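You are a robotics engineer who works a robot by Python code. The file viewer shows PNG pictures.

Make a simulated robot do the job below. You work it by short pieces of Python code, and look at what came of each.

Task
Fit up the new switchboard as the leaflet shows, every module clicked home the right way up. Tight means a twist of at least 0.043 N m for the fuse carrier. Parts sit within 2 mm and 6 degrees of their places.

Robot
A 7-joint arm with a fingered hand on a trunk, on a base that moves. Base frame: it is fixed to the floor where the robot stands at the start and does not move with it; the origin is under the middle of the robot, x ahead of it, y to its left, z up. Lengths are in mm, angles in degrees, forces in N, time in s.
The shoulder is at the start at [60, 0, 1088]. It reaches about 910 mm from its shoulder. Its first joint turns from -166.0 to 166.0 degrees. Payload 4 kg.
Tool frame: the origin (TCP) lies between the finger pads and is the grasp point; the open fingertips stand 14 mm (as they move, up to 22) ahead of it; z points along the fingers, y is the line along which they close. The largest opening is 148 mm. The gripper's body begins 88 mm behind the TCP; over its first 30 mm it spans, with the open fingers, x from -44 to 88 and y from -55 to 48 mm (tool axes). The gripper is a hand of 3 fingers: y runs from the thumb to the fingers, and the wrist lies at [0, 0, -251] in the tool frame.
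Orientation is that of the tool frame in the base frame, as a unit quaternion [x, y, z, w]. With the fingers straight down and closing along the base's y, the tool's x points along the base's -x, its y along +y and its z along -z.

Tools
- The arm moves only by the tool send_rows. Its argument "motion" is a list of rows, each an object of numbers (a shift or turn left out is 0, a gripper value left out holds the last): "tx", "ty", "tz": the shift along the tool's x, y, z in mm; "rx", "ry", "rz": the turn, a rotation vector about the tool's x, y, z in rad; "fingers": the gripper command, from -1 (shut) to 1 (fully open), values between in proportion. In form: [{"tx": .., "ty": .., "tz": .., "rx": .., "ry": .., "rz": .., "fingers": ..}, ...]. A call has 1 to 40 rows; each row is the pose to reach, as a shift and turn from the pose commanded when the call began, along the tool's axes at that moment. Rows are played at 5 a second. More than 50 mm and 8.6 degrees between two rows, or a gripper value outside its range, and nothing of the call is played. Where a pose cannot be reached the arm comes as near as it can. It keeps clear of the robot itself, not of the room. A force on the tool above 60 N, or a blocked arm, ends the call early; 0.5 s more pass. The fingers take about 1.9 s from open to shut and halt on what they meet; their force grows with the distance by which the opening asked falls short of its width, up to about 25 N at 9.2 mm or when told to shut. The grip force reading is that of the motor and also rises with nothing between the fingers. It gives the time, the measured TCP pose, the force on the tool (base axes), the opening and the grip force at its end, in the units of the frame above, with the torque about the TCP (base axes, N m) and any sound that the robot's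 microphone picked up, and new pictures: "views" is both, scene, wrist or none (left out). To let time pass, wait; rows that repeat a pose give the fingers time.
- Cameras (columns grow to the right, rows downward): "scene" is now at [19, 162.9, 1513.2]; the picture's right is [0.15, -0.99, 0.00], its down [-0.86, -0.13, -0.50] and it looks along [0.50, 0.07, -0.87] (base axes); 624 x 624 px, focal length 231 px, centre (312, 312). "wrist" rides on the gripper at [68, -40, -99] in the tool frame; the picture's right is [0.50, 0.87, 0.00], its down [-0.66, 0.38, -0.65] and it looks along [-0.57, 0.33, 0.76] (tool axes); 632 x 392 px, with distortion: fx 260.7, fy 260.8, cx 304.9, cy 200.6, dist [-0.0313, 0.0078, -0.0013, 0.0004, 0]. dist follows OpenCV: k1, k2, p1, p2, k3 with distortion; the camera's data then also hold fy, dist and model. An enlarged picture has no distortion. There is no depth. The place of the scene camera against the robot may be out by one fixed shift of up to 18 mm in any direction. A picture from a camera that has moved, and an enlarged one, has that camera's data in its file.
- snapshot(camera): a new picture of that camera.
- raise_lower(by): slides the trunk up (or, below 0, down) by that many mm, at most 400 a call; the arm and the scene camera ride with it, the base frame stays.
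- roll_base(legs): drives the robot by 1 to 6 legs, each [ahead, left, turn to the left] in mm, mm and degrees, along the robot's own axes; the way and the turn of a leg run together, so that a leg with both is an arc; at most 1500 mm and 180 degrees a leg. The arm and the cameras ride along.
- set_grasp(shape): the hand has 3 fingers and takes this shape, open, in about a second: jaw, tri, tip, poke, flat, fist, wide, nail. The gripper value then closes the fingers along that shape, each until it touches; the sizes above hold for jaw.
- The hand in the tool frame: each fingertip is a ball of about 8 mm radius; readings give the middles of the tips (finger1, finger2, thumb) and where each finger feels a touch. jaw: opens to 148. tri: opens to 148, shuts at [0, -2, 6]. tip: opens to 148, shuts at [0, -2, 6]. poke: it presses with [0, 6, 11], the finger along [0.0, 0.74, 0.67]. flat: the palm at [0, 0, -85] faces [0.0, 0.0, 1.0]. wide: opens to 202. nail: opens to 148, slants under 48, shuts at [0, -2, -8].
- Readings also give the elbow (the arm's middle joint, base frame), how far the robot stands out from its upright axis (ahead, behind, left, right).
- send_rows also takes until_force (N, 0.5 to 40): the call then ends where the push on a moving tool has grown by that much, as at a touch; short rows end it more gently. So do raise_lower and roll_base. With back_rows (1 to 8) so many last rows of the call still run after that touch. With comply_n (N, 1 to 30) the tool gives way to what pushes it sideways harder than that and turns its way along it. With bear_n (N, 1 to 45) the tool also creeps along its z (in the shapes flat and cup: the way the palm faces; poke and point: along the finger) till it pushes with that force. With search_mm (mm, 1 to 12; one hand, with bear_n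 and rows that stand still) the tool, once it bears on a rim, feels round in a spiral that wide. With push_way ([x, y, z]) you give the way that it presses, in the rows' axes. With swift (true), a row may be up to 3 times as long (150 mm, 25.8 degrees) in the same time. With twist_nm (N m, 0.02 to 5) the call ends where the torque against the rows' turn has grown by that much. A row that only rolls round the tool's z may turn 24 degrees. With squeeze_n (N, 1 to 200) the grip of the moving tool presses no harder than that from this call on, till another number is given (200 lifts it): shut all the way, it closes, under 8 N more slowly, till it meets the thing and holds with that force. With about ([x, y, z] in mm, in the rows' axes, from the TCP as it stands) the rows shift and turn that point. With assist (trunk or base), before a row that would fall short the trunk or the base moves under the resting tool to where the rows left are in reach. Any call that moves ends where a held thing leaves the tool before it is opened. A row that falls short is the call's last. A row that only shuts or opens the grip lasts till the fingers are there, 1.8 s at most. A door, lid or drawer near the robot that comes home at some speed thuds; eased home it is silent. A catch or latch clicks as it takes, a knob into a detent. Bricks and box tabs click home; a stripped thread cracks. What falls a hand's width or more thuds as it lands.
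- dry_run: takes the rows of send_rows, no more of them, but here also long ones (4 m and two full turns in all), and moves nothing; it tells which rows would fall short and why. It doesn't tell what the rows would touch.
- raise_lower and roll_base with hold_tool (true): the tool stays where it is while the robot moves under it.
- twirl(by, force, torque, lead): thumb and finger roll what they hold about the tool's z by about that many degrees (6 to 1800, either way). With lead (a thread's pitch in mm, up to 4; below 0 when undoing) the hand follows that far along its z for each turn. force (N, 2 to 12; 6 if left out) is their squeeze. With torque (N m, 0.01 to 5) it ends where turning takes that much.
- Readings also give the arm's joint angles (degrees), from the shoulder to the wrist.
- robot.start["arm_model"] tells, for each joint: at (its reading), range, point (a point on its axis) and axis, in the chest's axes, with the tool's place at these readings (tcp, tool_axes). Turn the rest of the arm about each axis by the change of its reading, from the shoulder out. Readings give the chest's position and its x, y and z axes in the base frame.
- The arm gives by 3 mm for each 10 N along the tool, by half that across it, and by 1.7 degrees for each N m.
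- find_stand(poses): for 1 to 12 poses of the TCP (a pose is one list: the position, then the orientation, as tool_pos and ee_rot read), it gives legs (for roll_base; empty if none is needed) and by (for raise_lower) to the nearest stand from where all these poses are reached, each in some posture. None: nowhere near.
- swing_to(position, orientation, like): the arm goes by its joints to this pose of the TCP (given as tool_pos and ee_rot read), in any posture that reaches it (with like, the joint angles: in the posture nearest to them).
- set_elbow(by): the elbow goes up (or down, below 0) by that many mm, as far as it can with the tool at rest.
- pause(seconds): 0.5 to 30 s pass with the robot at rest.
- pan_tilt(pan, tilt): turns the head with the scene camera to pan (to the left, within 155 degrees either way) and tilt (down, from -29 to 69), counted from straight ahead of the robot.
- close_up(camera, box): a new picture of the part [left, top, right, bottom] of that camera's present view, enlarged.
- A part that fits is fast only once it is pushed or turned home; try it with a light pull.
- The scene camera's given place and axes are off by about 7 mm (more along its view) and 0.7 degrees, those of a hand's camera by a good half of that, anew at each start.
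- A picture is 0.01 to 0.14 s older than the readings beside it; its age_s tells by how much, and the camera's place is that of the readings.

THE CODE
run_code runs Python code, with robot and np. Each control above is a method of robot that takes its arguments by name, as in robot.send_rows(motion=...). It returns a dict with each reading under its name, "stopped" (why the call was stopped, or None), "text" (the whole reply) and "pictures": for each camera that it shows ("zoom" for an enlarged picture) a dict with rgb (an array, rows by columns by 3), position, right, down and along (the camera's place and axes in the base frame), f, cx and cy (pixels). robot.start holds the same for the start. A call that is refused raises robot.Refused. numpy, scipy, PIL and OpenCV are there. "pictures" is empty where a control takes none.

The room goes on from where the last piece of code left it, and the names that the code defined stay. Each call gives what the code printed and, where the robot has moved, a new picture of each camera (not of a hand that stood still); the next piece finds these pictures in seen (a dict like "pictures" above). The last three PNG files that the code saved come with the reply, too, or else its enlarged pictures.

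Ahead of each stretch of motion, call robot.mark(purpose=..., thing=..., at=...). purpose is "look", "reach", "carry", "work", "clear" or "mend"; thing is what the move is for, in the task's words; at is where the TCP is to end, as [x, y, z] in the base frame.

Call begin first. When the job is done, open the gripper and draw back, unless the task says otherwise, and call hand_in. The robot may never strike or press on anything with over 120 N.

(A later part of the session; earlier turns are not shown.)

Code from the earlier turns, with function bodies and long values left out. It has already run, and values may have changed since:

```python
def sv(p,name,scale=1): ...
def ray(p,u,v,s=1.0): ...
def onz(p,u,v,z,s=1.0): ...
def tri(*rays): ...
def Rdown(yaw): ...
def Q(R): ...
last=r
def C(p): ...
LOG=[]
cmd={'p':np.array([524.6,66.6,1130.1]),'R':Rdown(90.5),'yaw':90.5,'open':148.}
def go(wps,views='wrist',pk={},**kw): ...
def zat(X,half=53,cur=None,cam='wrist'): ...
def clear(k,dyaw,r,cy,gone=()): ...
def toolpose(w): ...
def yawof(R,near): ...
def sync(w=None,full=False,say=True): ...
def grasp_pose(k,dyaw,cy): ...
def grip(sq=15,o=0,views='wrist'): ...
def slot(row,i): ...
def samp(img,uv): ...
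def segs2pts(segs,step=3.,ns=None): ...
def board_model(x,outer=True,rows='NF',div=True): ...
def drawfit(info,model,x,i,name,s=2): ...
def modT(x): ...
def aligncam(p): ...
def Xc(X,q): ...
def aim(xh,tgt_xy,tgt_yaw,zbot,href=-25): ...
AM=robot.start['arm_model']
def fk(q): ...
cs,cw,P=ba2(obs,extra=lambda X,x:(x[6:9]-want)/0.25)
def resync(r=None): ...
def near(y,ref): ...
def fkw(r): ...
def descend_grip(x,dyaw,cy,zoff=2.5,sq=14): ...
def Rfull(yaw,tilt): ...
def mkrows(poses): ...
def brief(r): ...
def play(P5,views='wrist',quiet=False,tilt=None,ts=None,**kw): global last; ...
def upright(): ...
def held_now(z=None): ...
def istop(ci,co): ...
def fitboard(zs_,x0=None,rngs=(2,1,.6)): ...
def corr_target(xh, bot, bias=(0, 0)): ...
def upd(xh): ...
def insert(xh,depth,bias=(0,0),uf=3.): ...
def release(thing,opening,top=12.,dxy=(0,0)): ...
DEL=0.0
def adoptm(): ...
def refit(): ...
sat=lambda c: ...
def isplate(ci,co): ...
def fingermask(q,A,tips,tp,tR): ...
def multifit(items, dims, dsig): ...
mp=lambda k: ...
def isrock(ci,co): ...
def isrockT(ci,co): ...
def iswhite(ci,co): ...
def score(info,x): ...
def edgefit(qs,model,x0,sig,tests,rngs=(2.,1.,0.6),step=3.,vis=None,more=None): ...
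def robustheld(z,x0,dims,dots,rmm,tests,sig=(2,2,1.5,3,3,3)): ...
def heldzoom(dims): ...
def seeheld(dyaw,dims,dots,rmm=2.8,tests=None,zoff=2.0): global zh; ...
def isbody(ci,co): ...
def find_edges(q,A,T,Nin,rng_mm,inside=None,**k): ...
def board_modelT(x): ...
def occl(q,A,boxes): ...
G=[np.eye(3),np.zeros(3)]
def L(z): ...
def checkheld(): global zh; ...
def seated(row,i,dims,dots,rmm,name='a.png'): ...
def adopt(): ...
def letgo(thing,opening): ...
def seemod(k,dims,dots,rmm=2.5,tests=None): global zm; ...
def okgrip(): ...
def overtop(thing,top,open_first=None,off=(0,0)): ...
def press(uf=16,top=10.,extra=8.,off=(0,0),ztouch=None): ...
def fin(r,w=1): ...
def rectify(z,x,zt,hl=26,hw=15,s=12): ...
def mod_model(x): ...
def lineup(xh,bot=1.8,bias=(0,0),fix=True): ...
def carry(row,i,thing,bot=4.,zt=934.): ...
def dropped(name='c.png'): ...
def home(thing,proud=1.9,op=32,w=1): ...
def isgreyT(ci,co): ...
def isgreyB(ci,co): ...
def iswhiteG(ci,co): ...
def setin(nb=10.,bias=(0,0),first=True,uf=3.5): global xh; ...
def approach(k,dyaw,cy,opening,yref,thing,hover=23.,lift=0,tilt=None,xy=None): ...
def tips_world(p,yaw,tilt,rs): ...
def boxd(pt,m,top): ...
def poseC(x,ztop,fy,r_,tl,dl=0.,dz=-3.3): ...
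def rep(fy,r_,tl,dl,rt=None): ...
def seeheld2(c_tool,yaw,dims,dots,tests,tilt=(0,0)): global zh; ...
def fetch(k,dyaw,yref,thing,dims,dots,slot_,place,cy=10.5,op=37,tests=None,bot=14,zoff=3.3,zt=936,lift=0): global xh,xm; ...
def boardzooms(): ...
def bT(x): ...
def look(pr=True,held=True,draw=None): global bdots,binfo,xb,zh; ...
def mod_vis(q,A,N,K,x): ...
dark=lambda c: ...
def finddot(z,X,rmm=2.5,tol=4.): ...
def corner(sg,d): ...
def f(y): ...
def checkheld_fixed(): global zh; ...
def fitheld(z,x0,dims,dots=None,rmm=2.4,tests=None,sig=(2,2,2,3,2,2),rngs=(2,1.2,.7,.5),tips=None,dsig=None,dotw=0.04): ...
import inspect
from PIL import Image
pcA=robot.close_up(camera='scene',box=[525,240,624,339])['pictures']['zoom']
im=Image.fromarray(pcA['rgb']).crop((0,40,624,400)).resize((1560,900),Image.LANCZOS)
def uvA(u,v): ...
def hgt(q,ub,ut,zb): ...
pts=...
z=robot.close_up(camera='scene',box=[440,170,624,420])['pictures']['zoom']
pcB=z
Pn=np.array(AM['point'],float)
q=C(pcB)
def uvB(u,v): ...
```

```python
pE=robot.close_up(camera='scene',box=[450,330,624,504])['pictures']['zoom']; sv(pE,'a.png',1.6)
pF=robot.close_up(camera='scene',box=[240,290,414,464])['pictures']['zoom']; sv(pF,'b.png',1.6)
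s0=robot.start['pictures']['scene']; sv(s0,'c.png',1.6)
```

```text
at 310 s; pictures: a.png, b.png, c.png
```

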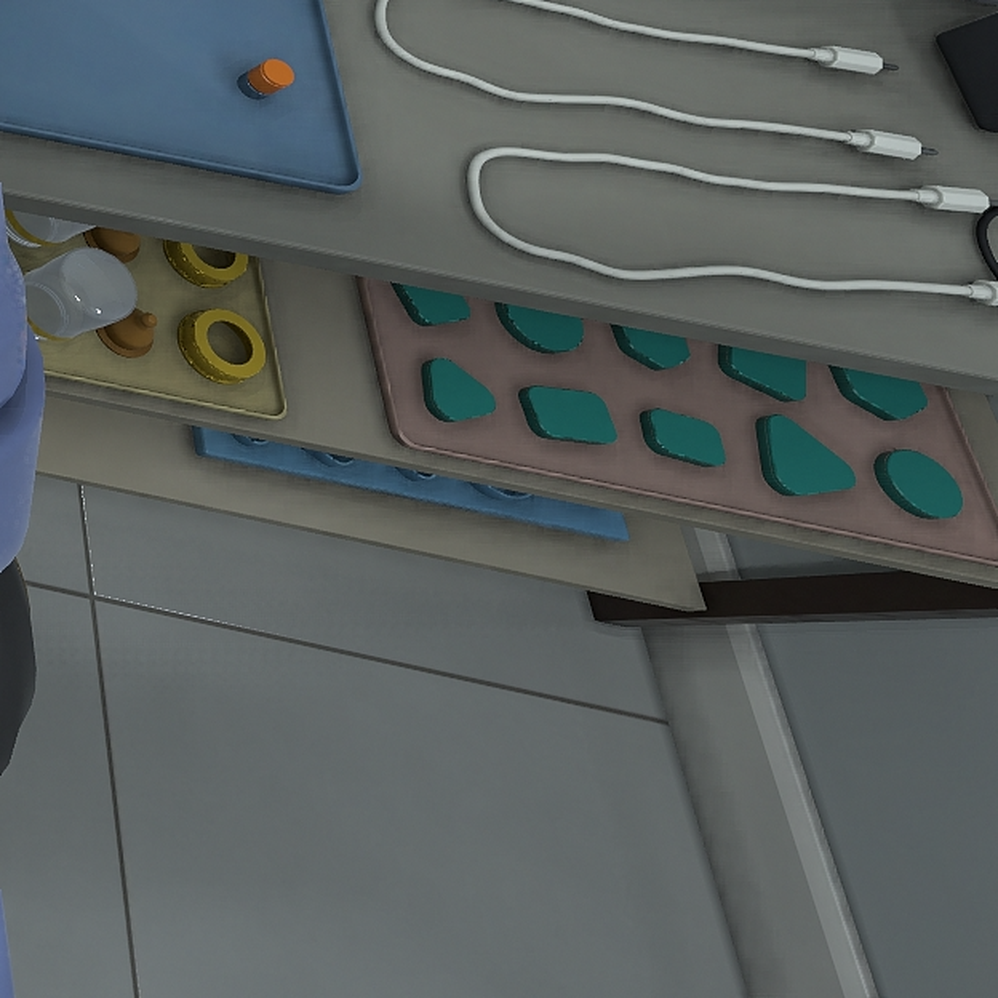

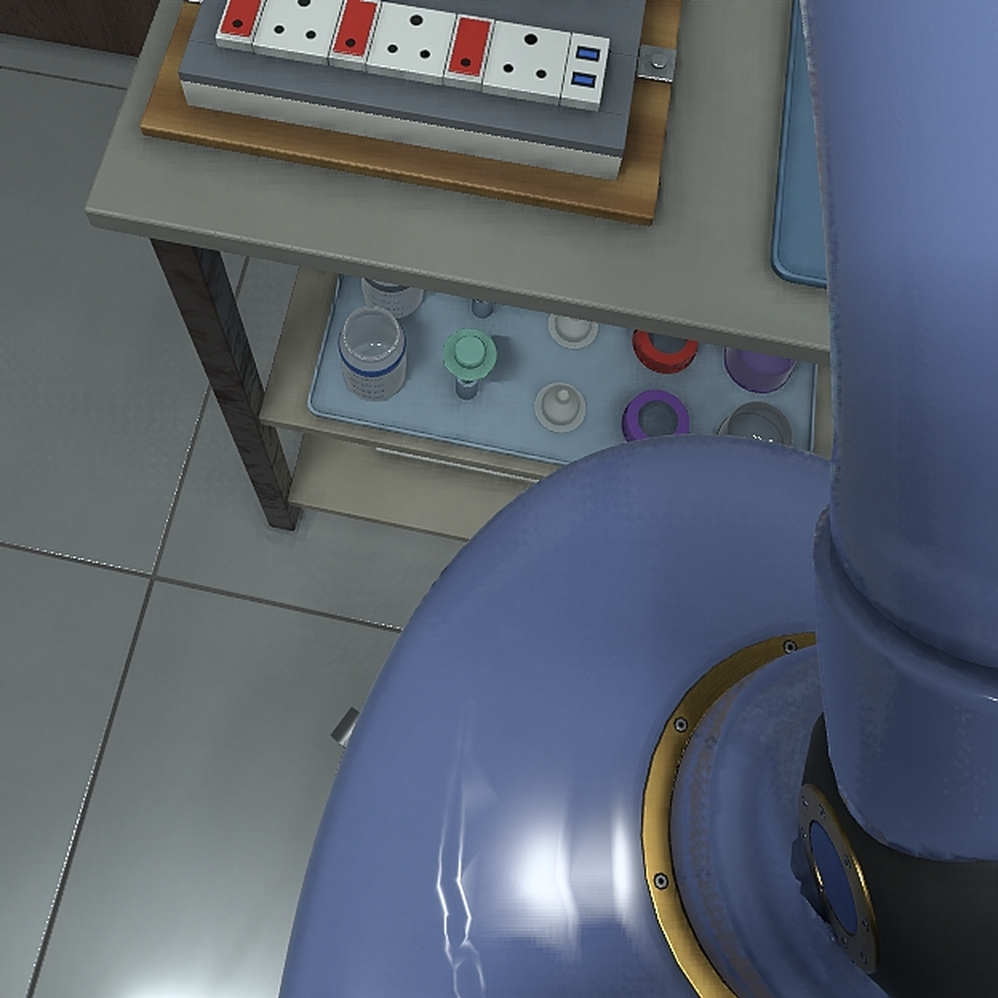

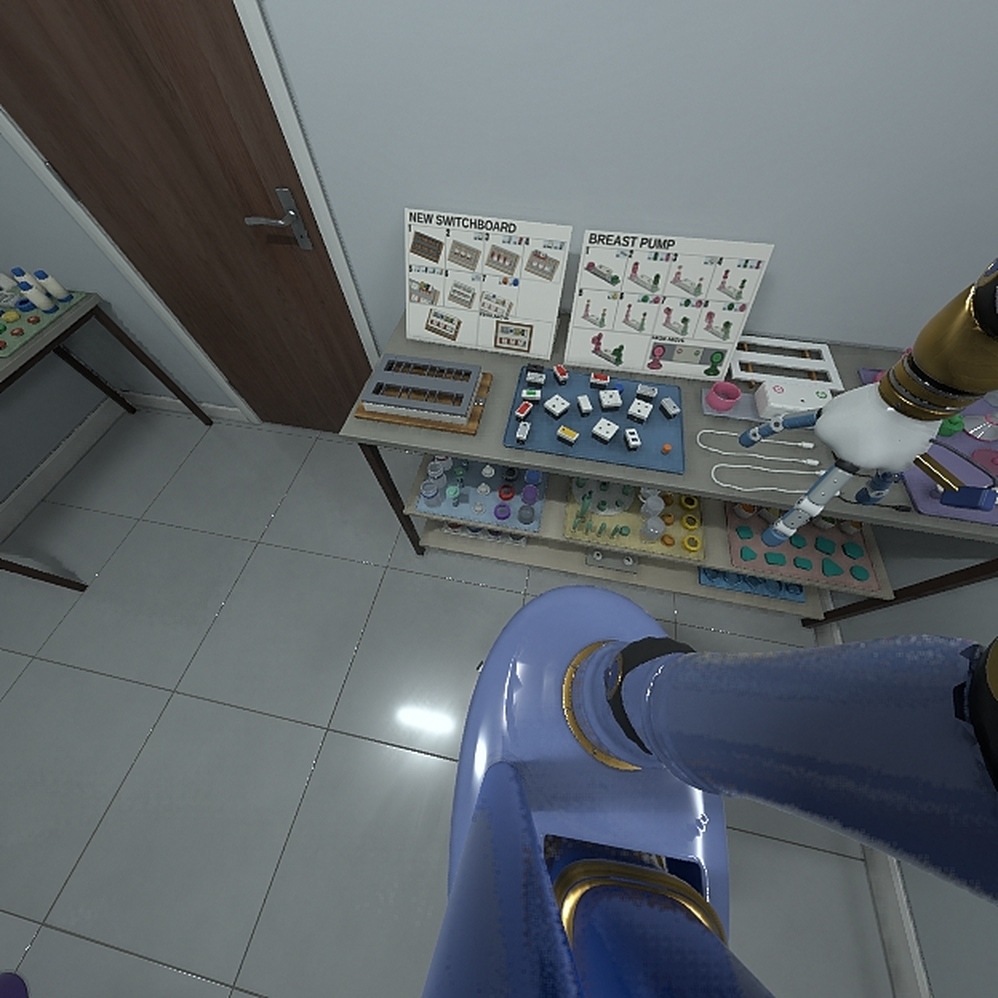

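```python
qE,qF,q0=C(pE),C(pF),C(s0)
print('top edge',[onz(qE,*uvB(*p),823).round(0) for p in [(0,190),(360,259),(700,322),(997,376)]],[onz(qF,*uvB(*p),823).round(0) for p in [(86,207),(500,285),(828,348)]])
print('top edge 0',[onz(q0,*uvB(*p),823).round(0) for p in [(340,432),(700,484),(990,526)]])
print('leg feet',onz(qF,*uvB(273,528),0),onz(qF,*uvB(296,530),0),onz(qE,*uvB(594,618),0),onz(qE,*uvB(586,592),0))
print('low shelf R',tri(ray(qE,*uvB(705,609)),ray(q0,*uvB(823,618))),'L',tri(ray(qF,*uvB(290,501)),ray(q0,*uvB(419,541))))
print('mid shelf L',tri(ray(qF,*uvB(260,419)),ray(q0,*uvB(404,511))))
print('tile lines',[onz(qE,*uvB(*p),0).round(0) for p in [(93,597),(665,722),(136,997)]],[onz(qF,*uvB(*p),0).round(0) for p in [(152,577),(0,544),(30,995)]])
print('skirting',[onz(qE,*uvB(*p),0).round(0) for p in [(645,630),(748,997)]])
print('corner',tri(ray(qF,*uvB(86,207)),ray(q0,*uvB(340,431))))
# the chest's front
for z_ in (880,926): print(z_,onz(qF,*uvB(700,436),z_))
for h,x in ((0,912),(0,915),(0,918)):
    r=robot.find_stand(poses=[[x,-462,845,*Q(Rdown(-3))]]); print(x,r['text'])
for y in (-200,0,300,600):
    for x in (920,935,950,965):
        r=robot.find_stand(poses=[[x,y,845,*Q(Rdown(-3))]]); print(x,y,r['text'].replace('\n',' '))
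```

```text
top edge [array([513.,   6., 823.]), array([ 504., -174.,  823.]), array([ 496., -335.,  823.]), array([ 490., -469.,  823.])] [array([547., 637., 823.]), array([534., 390., 823.]), array([524., 206., 823.])]
top edge 0 [array([552., 639., 823.]), array([ 519., -210.,  823.]), array([ 497., -788.,  823.])]
leg feet [557.4  609.87  -0.  ] [559.17 583.75   0.  ] [ 480.87 -966.96    0.  ] [ 504.28 -967.33   -0.  ]
low shelf R (array([ 479.66, -938.14,  145.58]), [0.601886597786633, 0.6018865977866412]) L (array([547.2 , 568.9 , 190.22]), [2.630808403321793, 2.6308084033216343])
mid shelf L (array([557.43, 577.22, 417.86]), [1.9042512806572263, 1.904251280657491])
tile lines [array([ 424., -476.,    0.]), array([  397., -1003.,     0.]), array([ 101., -459.,    0.])] [array([485., 732.,   0.]), array([494., 910.,   0.]), array([ 89., 751.,   0.])]
skirting [array([  477., -1013.,     0.]), array([ 185., -995.,    0.])]
corner (array([540.84, 629.6 , 839.33]), [1.7469619654677164, 1.7469619654679103])
880 [444.68 282.66 880.  ]
926 [429.44 290.17 926.  ]
912 legs: None
by: None
915 legs: None
by: None
918 legs: None
by: None
920 -200 legs: None by: None
935 -200 legs: None by: None
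950 -200 legs: None by: None
965 -200 legs: None by: None
920 0 legs: None by: None
935 0 legs: None by: None
950 0 legs: None by: None
965 0 legs: None by: None
920 300 legs: None by: None
935 300 legs: None by: None
950 300 legs: None by: None
965 300 legs: None by: None
920 600 legs: [[225.0, 675.0, 0.0]] by: 0.0
935 600 legs: [[300.0, 675.0, 0.0]] by: 0.0
950 600 legs: [[300.0, 675.0, 0.0]] by: 0.0
965 600 legs: [[300.0, 675.0, 0.0]] by: 0.0
at 310 s; pictures: scene, wrist
```

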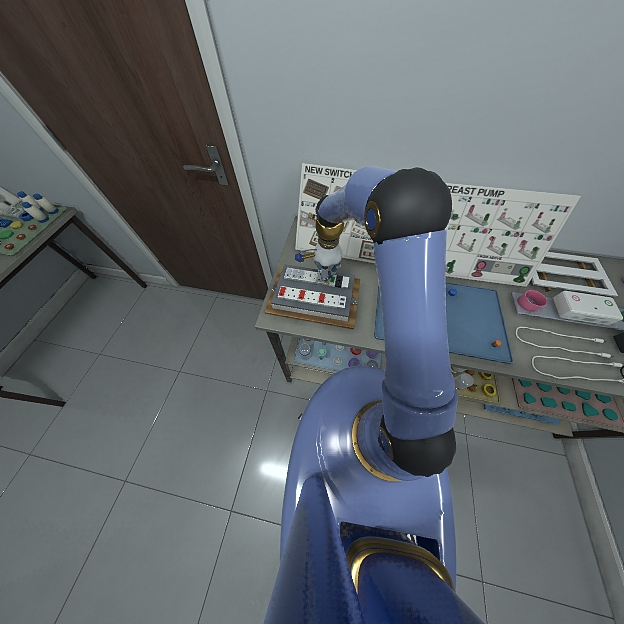

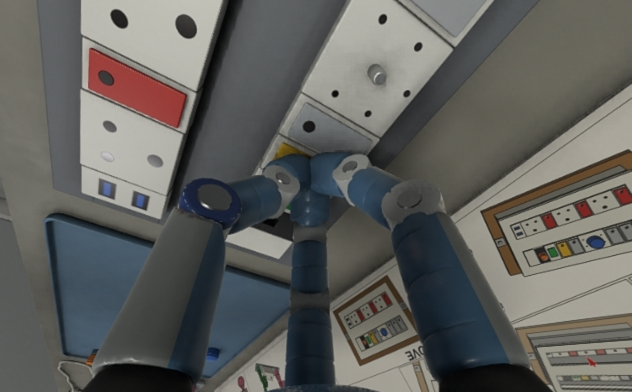

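```python
ch=np.array(last['chest position']); ax=np.array(last['chest axes']); sh=ch+60*ax[0]; print(sh)
for d in (630,640,645,650,655,660):
    for z_ in (847,885):
        rows=mkrows([(np.r_[sh[:2]+[520,0],930],Rdown(-3),50),(np.r_[sh[:2]+[d,0],z_],Rdown(-3),50)])
        print(d,z_,robot.dry_run(motion=rows)['text'].replace('\n',' | '))
so=[(r['t'],r['stands out']) for c,r,k in LOG]; print(min(so,key=lambda s:s[1][0]), so[:3])
for c,r,k in LOG:
    if 'squeeze_n' in k and r.get('touch'): print(r['t'],k,r['grip_width'],r['fingertips'],r['touch'])
```

```text
[ 273.5   225.16 1089.9 ]
630 847 every row is in reach | fingertips at the last pose, as now bent (base frame): [[907.0, 230.0, 841.0], [906.0, 219.0, 841.0], [897.0, 224.0, 841.0]]
630 885 every row is in reach | fingertips at the last pose, as now bent (base frame): [[907.0, 230.0, 879.0], [906.0, 219.0, 879.0], [897.0, 224.0, 879.0]]
640 847 every row is in reach | fingertips at the last pose, as now bent (base frame): [[917.0, 230.0, 841.0], [916.0, 219.0, 841.0], [907.0, 224.0, 841.0]]
640 885 every row is in reach | fingertips at the last pose, as now bent (base frame): [[917.0, 230.0, 879.0], [916.0, 219.0, 879.0], [907.0, 224.0, 879.0]]
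645 847 every row is in reach | fingertips at the last pose, as now bent (base frame): [[922.0, 230.0, 841.0], [921.0, 219.0, 841.0], [912.0, 224.0, 841.0]]
645 885 every row is in reach | fingertips at the last pose, as now bent (base frame): [[922.0, 230.0, 879.0], [921.0, 219.0, 879.0], [912.0, 224.0, 879.0]]
650 847 every row is in reach | fingertips at the last pose, as now bent (base frame): [[927.0, 230.0, 841.0], [926.0, 219.0, 841.0], [917.0, 224.0, 841.0]]
650 885 every row is in reach | fingertips at the last pose, as now bent (base frame): [[927.0, 230.0, 879.0], [926.0, 219.0, 879.0], [917.0, 224.0, 879.0]]
655 847 every row is in reach | fingertips at the last pose, as now bent (base frame): [[932.0, 230.0, 841.0], [931.0, 219.0, 841.0], [922.0, 224.0, 841.0]]
655 885 every row is in reach | fingertips at the last pose, as now bent (base frame): [[932.0, 230.0, 879.0], [931.0, 219.0, 879.0], [922.0, 224.0, 879.0]]
660 847 every row is in reach | fingertips at the last pose, as now bent (base frame): [[937.0, 230.0, 841.0], [936.0, 219.0, 841.0], [927.0, 224.0, 841.0]]
660 885 every row is in reach | fingertips at the last pose, as now bent (base frame): [[937.0, 230.0, 879.0], [936.0, 219.0, 879.0], [927.0, 224.0, 879.0]]
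(199.5, [416.0, 292.0, 338.0, 271.0]) [(4.3, [479.0, 292.0, 338.0, 295.0]), (6.0, [481.0, 292.0, 338.0, 297.0]), (7.6, [476.0, 292.0, 338.0, 291.0])]
7.6 {'squeeze_n': 14} 43.1 [[28.1, 14.9, 5.8], [-26.8, 13.9, 6.3], [0.0, -24.8, 4.8]] [[23.1, 14.0, 6.5], [-21.7, 14.9, 6.1], [0.3, -20.0, 5.1]]
25.1 {'squeeze_n': 14} 42.1 [[28.4, 15.3, 5.3], [-26.8, 15.2, 4.6], [0.9, -21.2, 4.0]] [[23.4, 15.1, 4.8], [-22.6, 15.0, 5.5], [0.0, -16.7, 4.0]]
43.8 {'squeeze_n': 14} 41.4 [[26.5, 14.1, 6.2], [-28.2, 13.7, 6.7], [-0.7, -23.4, 4.5]] [[21.6, 13.9, 5.6], [-23.0, 14.1, 6.4], [-0.3, -19.6, 5.0]]
62.5 {'squeeze_n': 12} 23.5 [[16.1, 8.4, 5.1], [-15.8, 8.8, 4.6], [0.1, -17.2, 5.1]] [[11.2, 9.1, 5.4], [-10.9, 9.4, 5.0], [-0.3, -11.1, 4.4]]
82.3 {'squeeze_n': 12} 24.3 [[16.7, 8.5, 4.5], [-17.2, 8.9, 5.1], [0.2, -17.4, 5.5]] [[11.3, 9.2, 5.1], [-11.1, 9.0, 4.3], [-0.1, -11.4, 4.9]]
100.1 {'squeeze_n': 12} 21.9 [[16.4, 9.2, 4.7], [-15.6, 9.9, 4.7], [-0.5, -15.3, 5.0]] [[11.2, 9.4, 4.8], [-11.1, 9.6, 5.9], [-0.5, -10.3, 4.9]]
117.9 {'squeeze_n': 12} 21.5 [[15.7, 8.5, 5.2], [-17.0, 10.0, 4.6], [0.3, -14.9, 5.2]] [[10.6, 9.0, 6.1], [-11.5, 9.4, 5.4], [0.0, -11.1, 5.2]]
135.7 {'squeeze_n': 12} 23.1 [[16.3, 8.9, 5.0], [-17.7, 9.1, 4.5], [0.1, -15.6, 5.1]] [[9.8, 9.4, 4.9], [-11.8, 8.8, 4.7], [-0.3, -9.0, 5.5]]
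154.7 {'squeeze_n': 14} 40.5 [[27.4, 15.3, 5.0], [-27.8, 15.5, 5.4], [0.9, -21.8, 4.9]] [[22.2, 15.5, 5.0], [-22.3, 15.0, 5.4], [-0.3, -16.8, 4.6]]
177.7 {'squeeze_n': 12} 43.5 [[28.1, 10.8, 4.3], [-27.9, 9.9, 5.1], [-0.4, -19.8, 1.7]] [[21.4, 9.3, 5.2], [-21.9, 8.7, 5.2], None]
183.0 {'squeeze_n': 18} 41.2 [[28.8, 8.0, 3.5], [-27.4, 7.9, 3.7], [-0.2, -16.7, 1.2]] [[23.1, 8.0, 3.7], [-22.1, 8.1, 3.4], [-0.9, -11.3, 1.6]]
201.6 {'squeeze_n': 12} 22.2 [[17.4, 9.8, 4.9], [-15.9, 8.8, 5.5], [-0.5, -17.0, 5.3]] [[12.1, 9.8, 5.4], [-11.6, 8.6, 4.6], [0.2, -10.7, 6.0]]
223.0 {'squeeze_n': 12} 21.3 [[15.6, 8.3, 5.5], [-16.6, 8.8, 4.9], [0.2, -15.2, 5.1]] [[9.8, 7.9, 5.5], [-12.0, 8.6, 5.1], [-0.2, -9.1, 4.8]]
242.0 {'squeeze_n': 12} 24.5 [[17.3, 9.3, 4.4], [-16.7, 9.1, 4.4], [-0.5, -16.8, 5.5]] [[10.8, 9.1, 5.6], [-10.8, 9.7, 5.0], [0.1, -11.7, 5.7]]
259.5 {'squeeze_n': 12} 22.3 [[16.7, 8.6, 4.8], [-15.8, 9.3, 5.2], [0.3, -15.3, 5.0]] [[10.7, 8.8, 5.5], [-11.6, 8.7, 4.6], [0.5, -10.0, 5.0]]
278.3 {'squeeze_n': 12} 22.7 [[15.5, 8.0, 4.8], [-16.9, 8.9, 5.0], [-0.6, -15.8, 4.8]] [[11.3, 7.3, 5.2], [-10.7, 8.8, 4.5], [-0.3, -11.3, 4.5]]
297.0 {'squeeze_n': 12} 22.5 [[15.2, 8.5, 5.5], [-17.1, 8.9, 4.4], [-0.3, -16.5, 3.9]] [[9.5, 8.6, 5.5], [-12.5, 8.9, 5.2], [0.2, -9.8, 5.0]]
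at 310 s; pictures: scene, wrist
```

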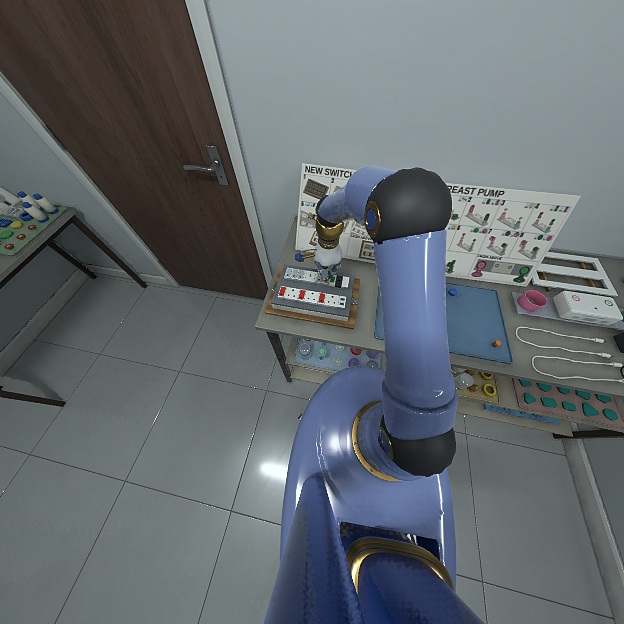

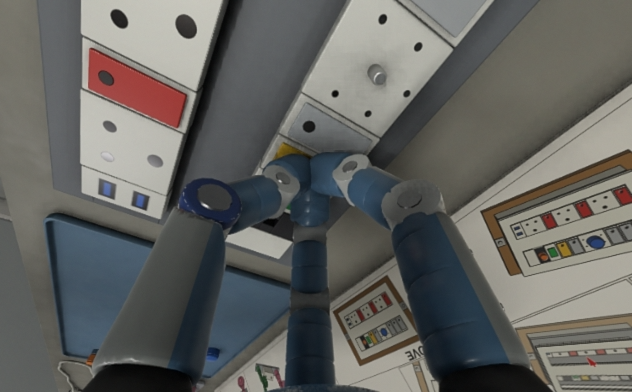

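```python
bx,by,bh=last['robot x, y, heading']; a=np.radians(bh); e1=np.array([np.cos(a),np.sin(a)]); e2=np.array([-e1[1],e1[0]])
nT=np.array([np.cos(np.radians(-3.0)),np.sin(np.radians(-3.0))]); edge=np.array([490,-462.])
for ah,lf in [(0,-600),(0,-675),(0,-750),(0,-825),(0,-900),(75,150),(75,225),(75,300),(75,375),(75,450),(75,525)]:
    b=np.array([bx,by])+e1*ah+e2*lf; p=b+e1*685
    r=robot.find_stand(poses=[[*p,845,*Q(Rdown(-3))]]); print(ah,lf,b.round(0),'gap to top edge',round((edge-b)@nT,1),r['text'].replace('\n',' '))
for d in (662,665,668,672):
    rows=mkrows([(np.r_[sh[:2]+[520,0],930],Rdown(-3),50),(np.r_[sh[:2]+[d,0],847],Rdown(-3),50)])
    print(d,robot.dry_run(motion=rows)['text'].replace('\n',' | '))
```

```text
0 -600 [ 221. -377.] gap to top edge 272.9 legs: [[0.0, -600.0, 0.0]] by: 0.0
0 -675 [ 222. -452.] gap to top edge 268.3 legs: [[0.0, -675.0, 0.0]] by: 0.0
0 -750 [ 223. -527.] gap to top edge 263.7 legs: [[0.0, -750.0, 0.0]] by: 0.0
0 -825 [ 223. -602.] gap to top edge 259.1 legs: [[0.0, -825.0, 0.0]] by: 0.0
0 -900 [ 224. -677.] gap to top edge 254.6 legs: None by: None
75 150 [290. 374.] gap to top edge 243.8 legs: [[600.0, 675.0, 0.0]] by: 0.0
75 225 [289. 449.] gap to top edge 248.4 legs: [[450.0, 675.0, 0.0]] by: 0.0
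75 300 [288. 524.] gap to top edge 253.0 legs: [[375.0, 675.0, 0.0]] by: 0.0
75 375 [288. 599.] gap to top edge 257.5 legs: [[300.0, 675.0, 0.0]] by: 0.0
75 450 [287. 674.] gap to top edge 262.1 legs: [[225.0, 675.0, 0.0]] by: 0.0
75 525 [286. 749.] gap to top edge 266.7 legs: [[225.0, 675.0, 0.0]] by: 0.0
662 every row is in reach | fingertips at the last pose, as now bent (base frame): [[939.0, 230.0, 841.0], [938.0, 219.0, 841.0], [929.0, 224.0, 841.0]]
665 every row is in reach | fingertips at the last pose, as now bent (base frame): [[942.0, 230.0, 841.0], [941.0, 219.0, 841.0], [932.0, 224.0, 841.0]]
668 would fall short: row 2 (row 2: the arm is stretched; short by 4.0 mm and 0.0 degrees; no clear posture reaches the last pose from here; it does with the base 100.0 mm ahead and 0.0 to the left; it does with the tool turned by [-1.0, -15.0, 0.0] degrees about the base axes; with assist the robot looks for a place from which the rows are in reach) | fingertips at the last pose, as now bent (base frame): [[945.0, 230.0, 841.0], [944.0, 219.0, 841.0], [935.0, 224.0, 841.0]]
672 would fall short: row 2 (row 2: the arm is stretched; short by 8.0 mm and 0.0 degrees; no clear posture reaches the last pose from here; it does with the base 100.0 mm ahead and 0.0 to the left; it does with the tool turned by [-1.0, -15.0, 0.0] degrees about the base axes; with assist the robot looks for a place from which the rows are in reach) | fingertips at the last pose, as now bent (base frame): [[949.0, 230.0, 841.0], [948.0, 219.0, 841.0], [939.0, 224.0, 841.0]]
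at 310 s; pictures: scene, wrist
```

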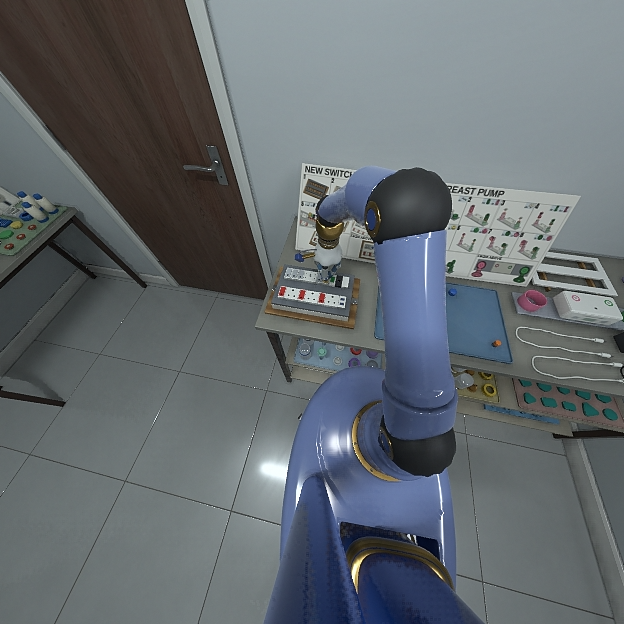

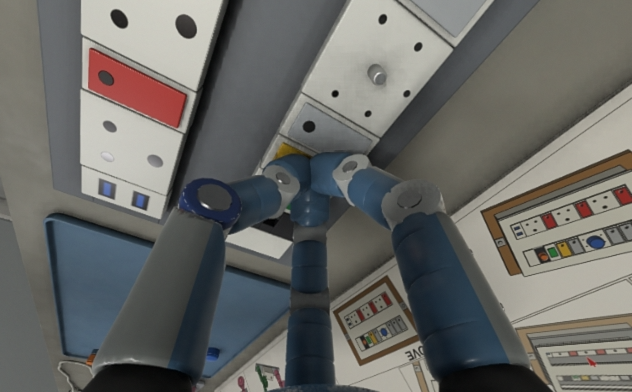

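```python
robot.mark(purpose='clear',thing='yellow switch module',at=[730,410,965])
p=cmd['p'].copy()
r=go([[p[0],p[1],p[2]+25,cmd['yaw'],8],[730,410,965,-2.7,60]])
tp,tR=look(held=False,draw=None)
pk1=robot.snapshot(camera='wrist')['pictures']['wrist']; Gk1=(G[0].copy(),G[1].copy())
zk_=[zat(np.r_[slot('F',7),884],half=60),zat(np.r_[slot('F',3.5),884],half=60),zat(np.r_[slot('N',7),884],half=70)]
for z,n in zip(zk_,'abc'): sv(z,n+'.png',1.5)
```

```text
t=311.0 pos=[729.3, 407.4, 965.2] F=[-0.1, -0.4, 0.5] w=43.6 ff=0.1 touch=None q=[-19.6, 30.1, 2.2, 93.3, -1.4, 56.5, 25.6] 
board [696.11 456.39  -2.94 872.34] tilt [0.05 0.04] 221 0.021 186 tool-cmd [-0.82 -1.06 -0.08] | seated {'N7.5': [-0.18, -0.02], 'N6': [0.36, 0.13], 'F5': [0.41, 0.4], 'F3.5': [0.14, 0.33], 'F6': [0.51, 0.22]}
at 311 s; pictures: scene, wrist, a.png, b.png, c.png
```

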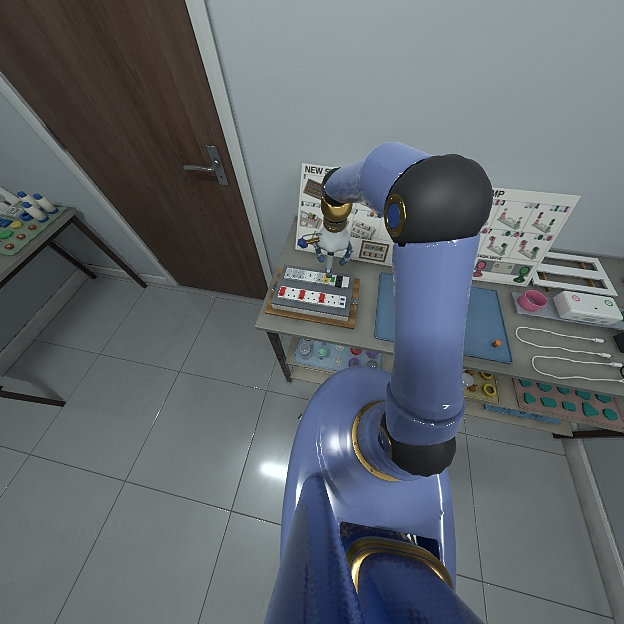

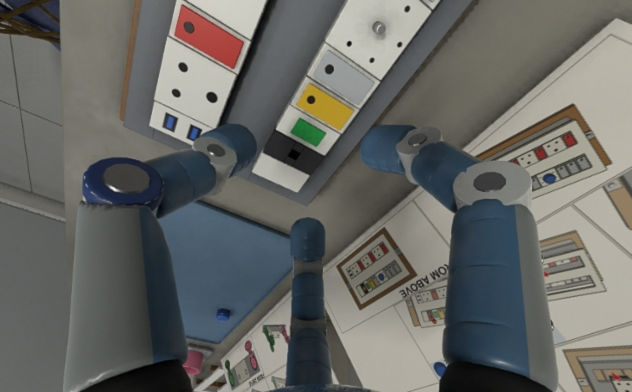

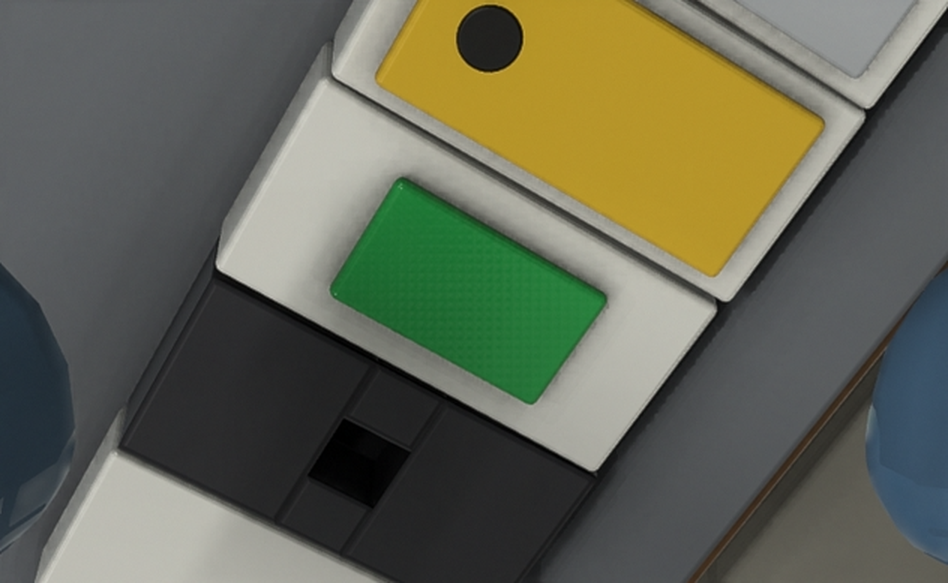

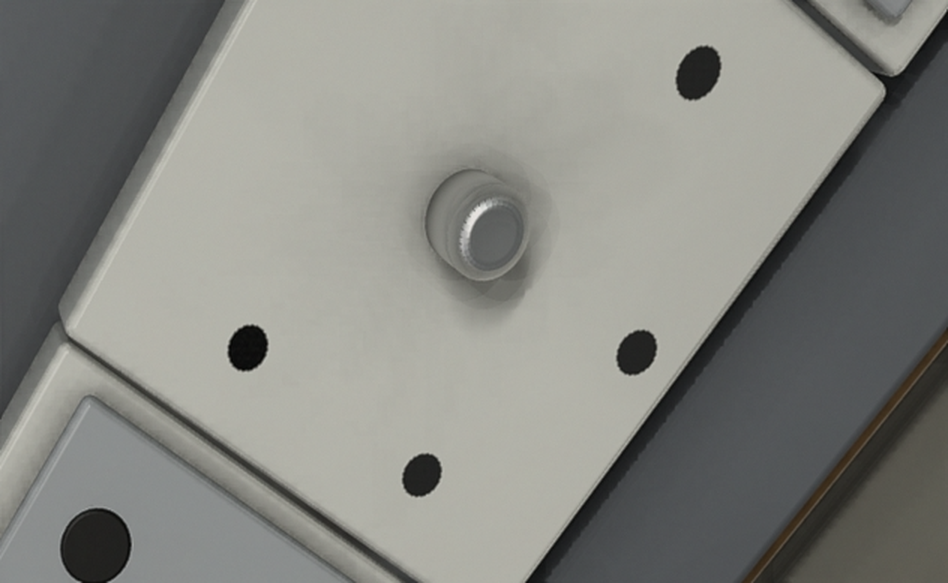

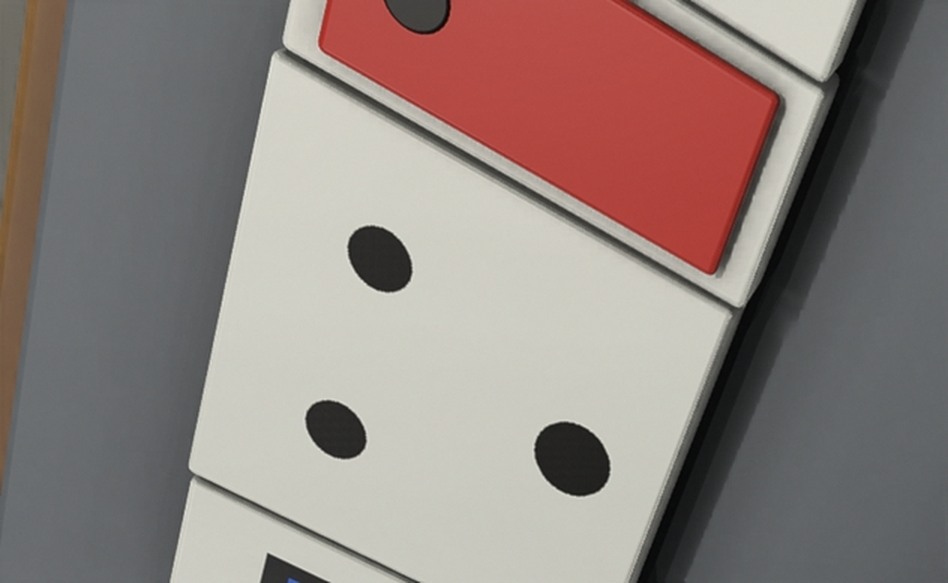

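```python
sK1=robot.close_up(camera='scene',box=[425,265,480,320])['pictures']['zoom']
sF1=robot.close_up(camera='scene',box=[470,316,525,371])['pictures']['zoom']
sB1=robot.close_up(camera='scene',box=[262,240,366,344])['pictures']['zoom']; sv(sB1,'a.png',1.6)
base0=np.array(last['robot x, y, heading']); ch0=np.array(last['chest position']); ax0=np.array(last['chest axes']); tp0=np.array(last['tool_pos'])
a=np.radians(0.54); d=np.array([228.5,-428])-base0[:2]; leg=[float(d@[np.cos(a),np.sin(a)]),float(d@[-np.sin(a),np.cos(a)]),0.]
print(leg)
robot.mark(purpose='reach',thing='cover plate',at=[943,-462,848])
r=robot.roll_base(legs=[leg]); print(r['text'])
last=r
```

```text
[6.460230922222757, -651.4898198870275, 0.0]
t: 315.1
tool_pos: [740.2, -245.9, 963.3]
ee_rot: [0.723, 0.691, 0.0, 0.002]
contact_force: [0.1, 0.1, -0.3]
moment: [0.0, 0.01, 0.01]
grip_width: 59.8
finger_force: 0.1
shape: jaw
fingertips: [[31.3, 18.6, 6.4], [-33.1, 18.5, 5.4], [-0.1, -38.2, 6.0]]
joint angles: [-19.7, 30.1, 2.2, 93.3, -1.4, 56.5, 25.6]
elbow: [472.1, -359.3, 1360.9]
trunk travel left (down, up): [-525.0, 65.0]
robot x, y, heading: [222.8, -429.6, 0.7]
stands out: [570.0, 292.0, 338.0, 303.0]
chest position: [226.7, -430.2, 1089.6]
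chest axes: [[0.9999, 0.0107, 0.0], [-0.0107, 0.9999, -0.0003], [0.0, 0.0003, 1.0]]
head pan, tilt: [8.6, 59.9]
at 315 s; pictures: scene, wrist, a.png
```

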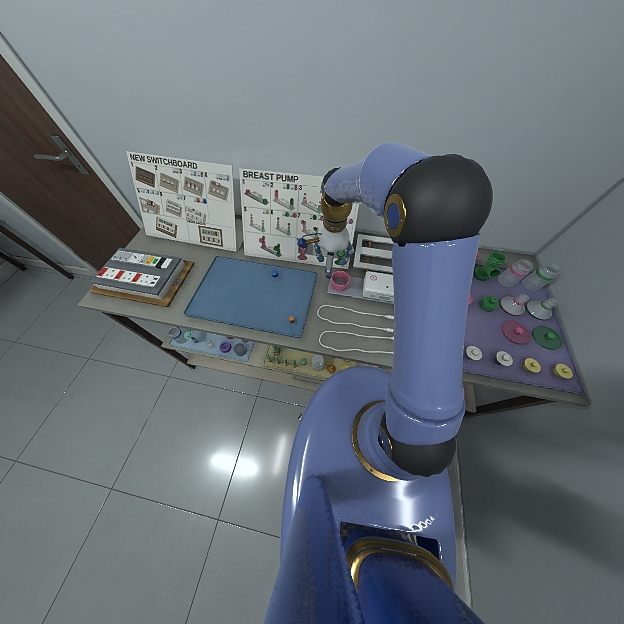

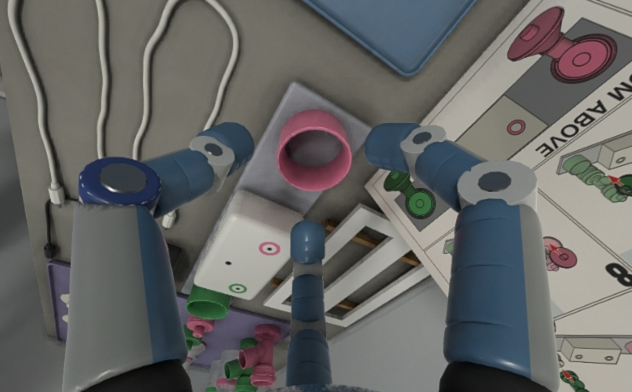

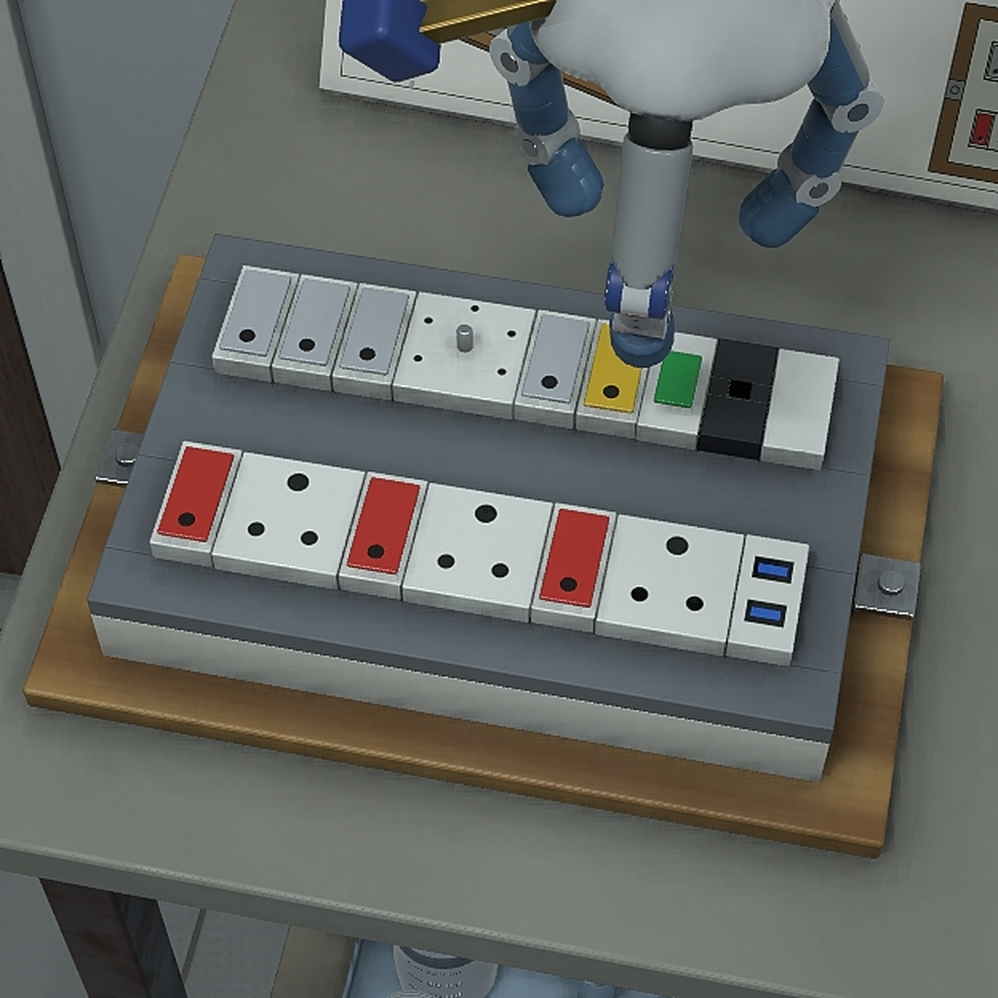

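```python
sC2=robot.close_up(camera='scene',box=[340,222,404,286])['pictures']['zoom']
wC2=robot.close_up(camera='wrist',box=[250,195,450,335])['pictures']['zoom']
sK2=robot.close_up(camera='scene',box=[255,254,295,294])['pictures']['zoom']
sF2=robot.close_up(camera='scene',box=[272,299,312,339])['pictures']['zoom']
sL2=robot.close_up(camera='scene',box=[150,180,222,252])['pictures']['zoom']
im=Image.new('RGB',(1500,750)); im.paste(Image.fromarray(sC2['rgb']).resize((750,750),Image.LANCZOS),(0,0)); im.paste(Image.fromarray(sL2['rgb']).resize((750,750),Image.LANCZOS),(750,0)); im.save('a.png')
sv(wC2,'b.png',2)
im=Image.new('RGB',(1248,1248))
for i,z in enumerate([sK1,sK2,sF1,sF2]): im.paste(Image.fromarray(z['rgb']),((i%2)*624,(i//2)*624))
im.save('c.png')
```

```text
at 315 s; pictures: a.png, b.png, c.png
```

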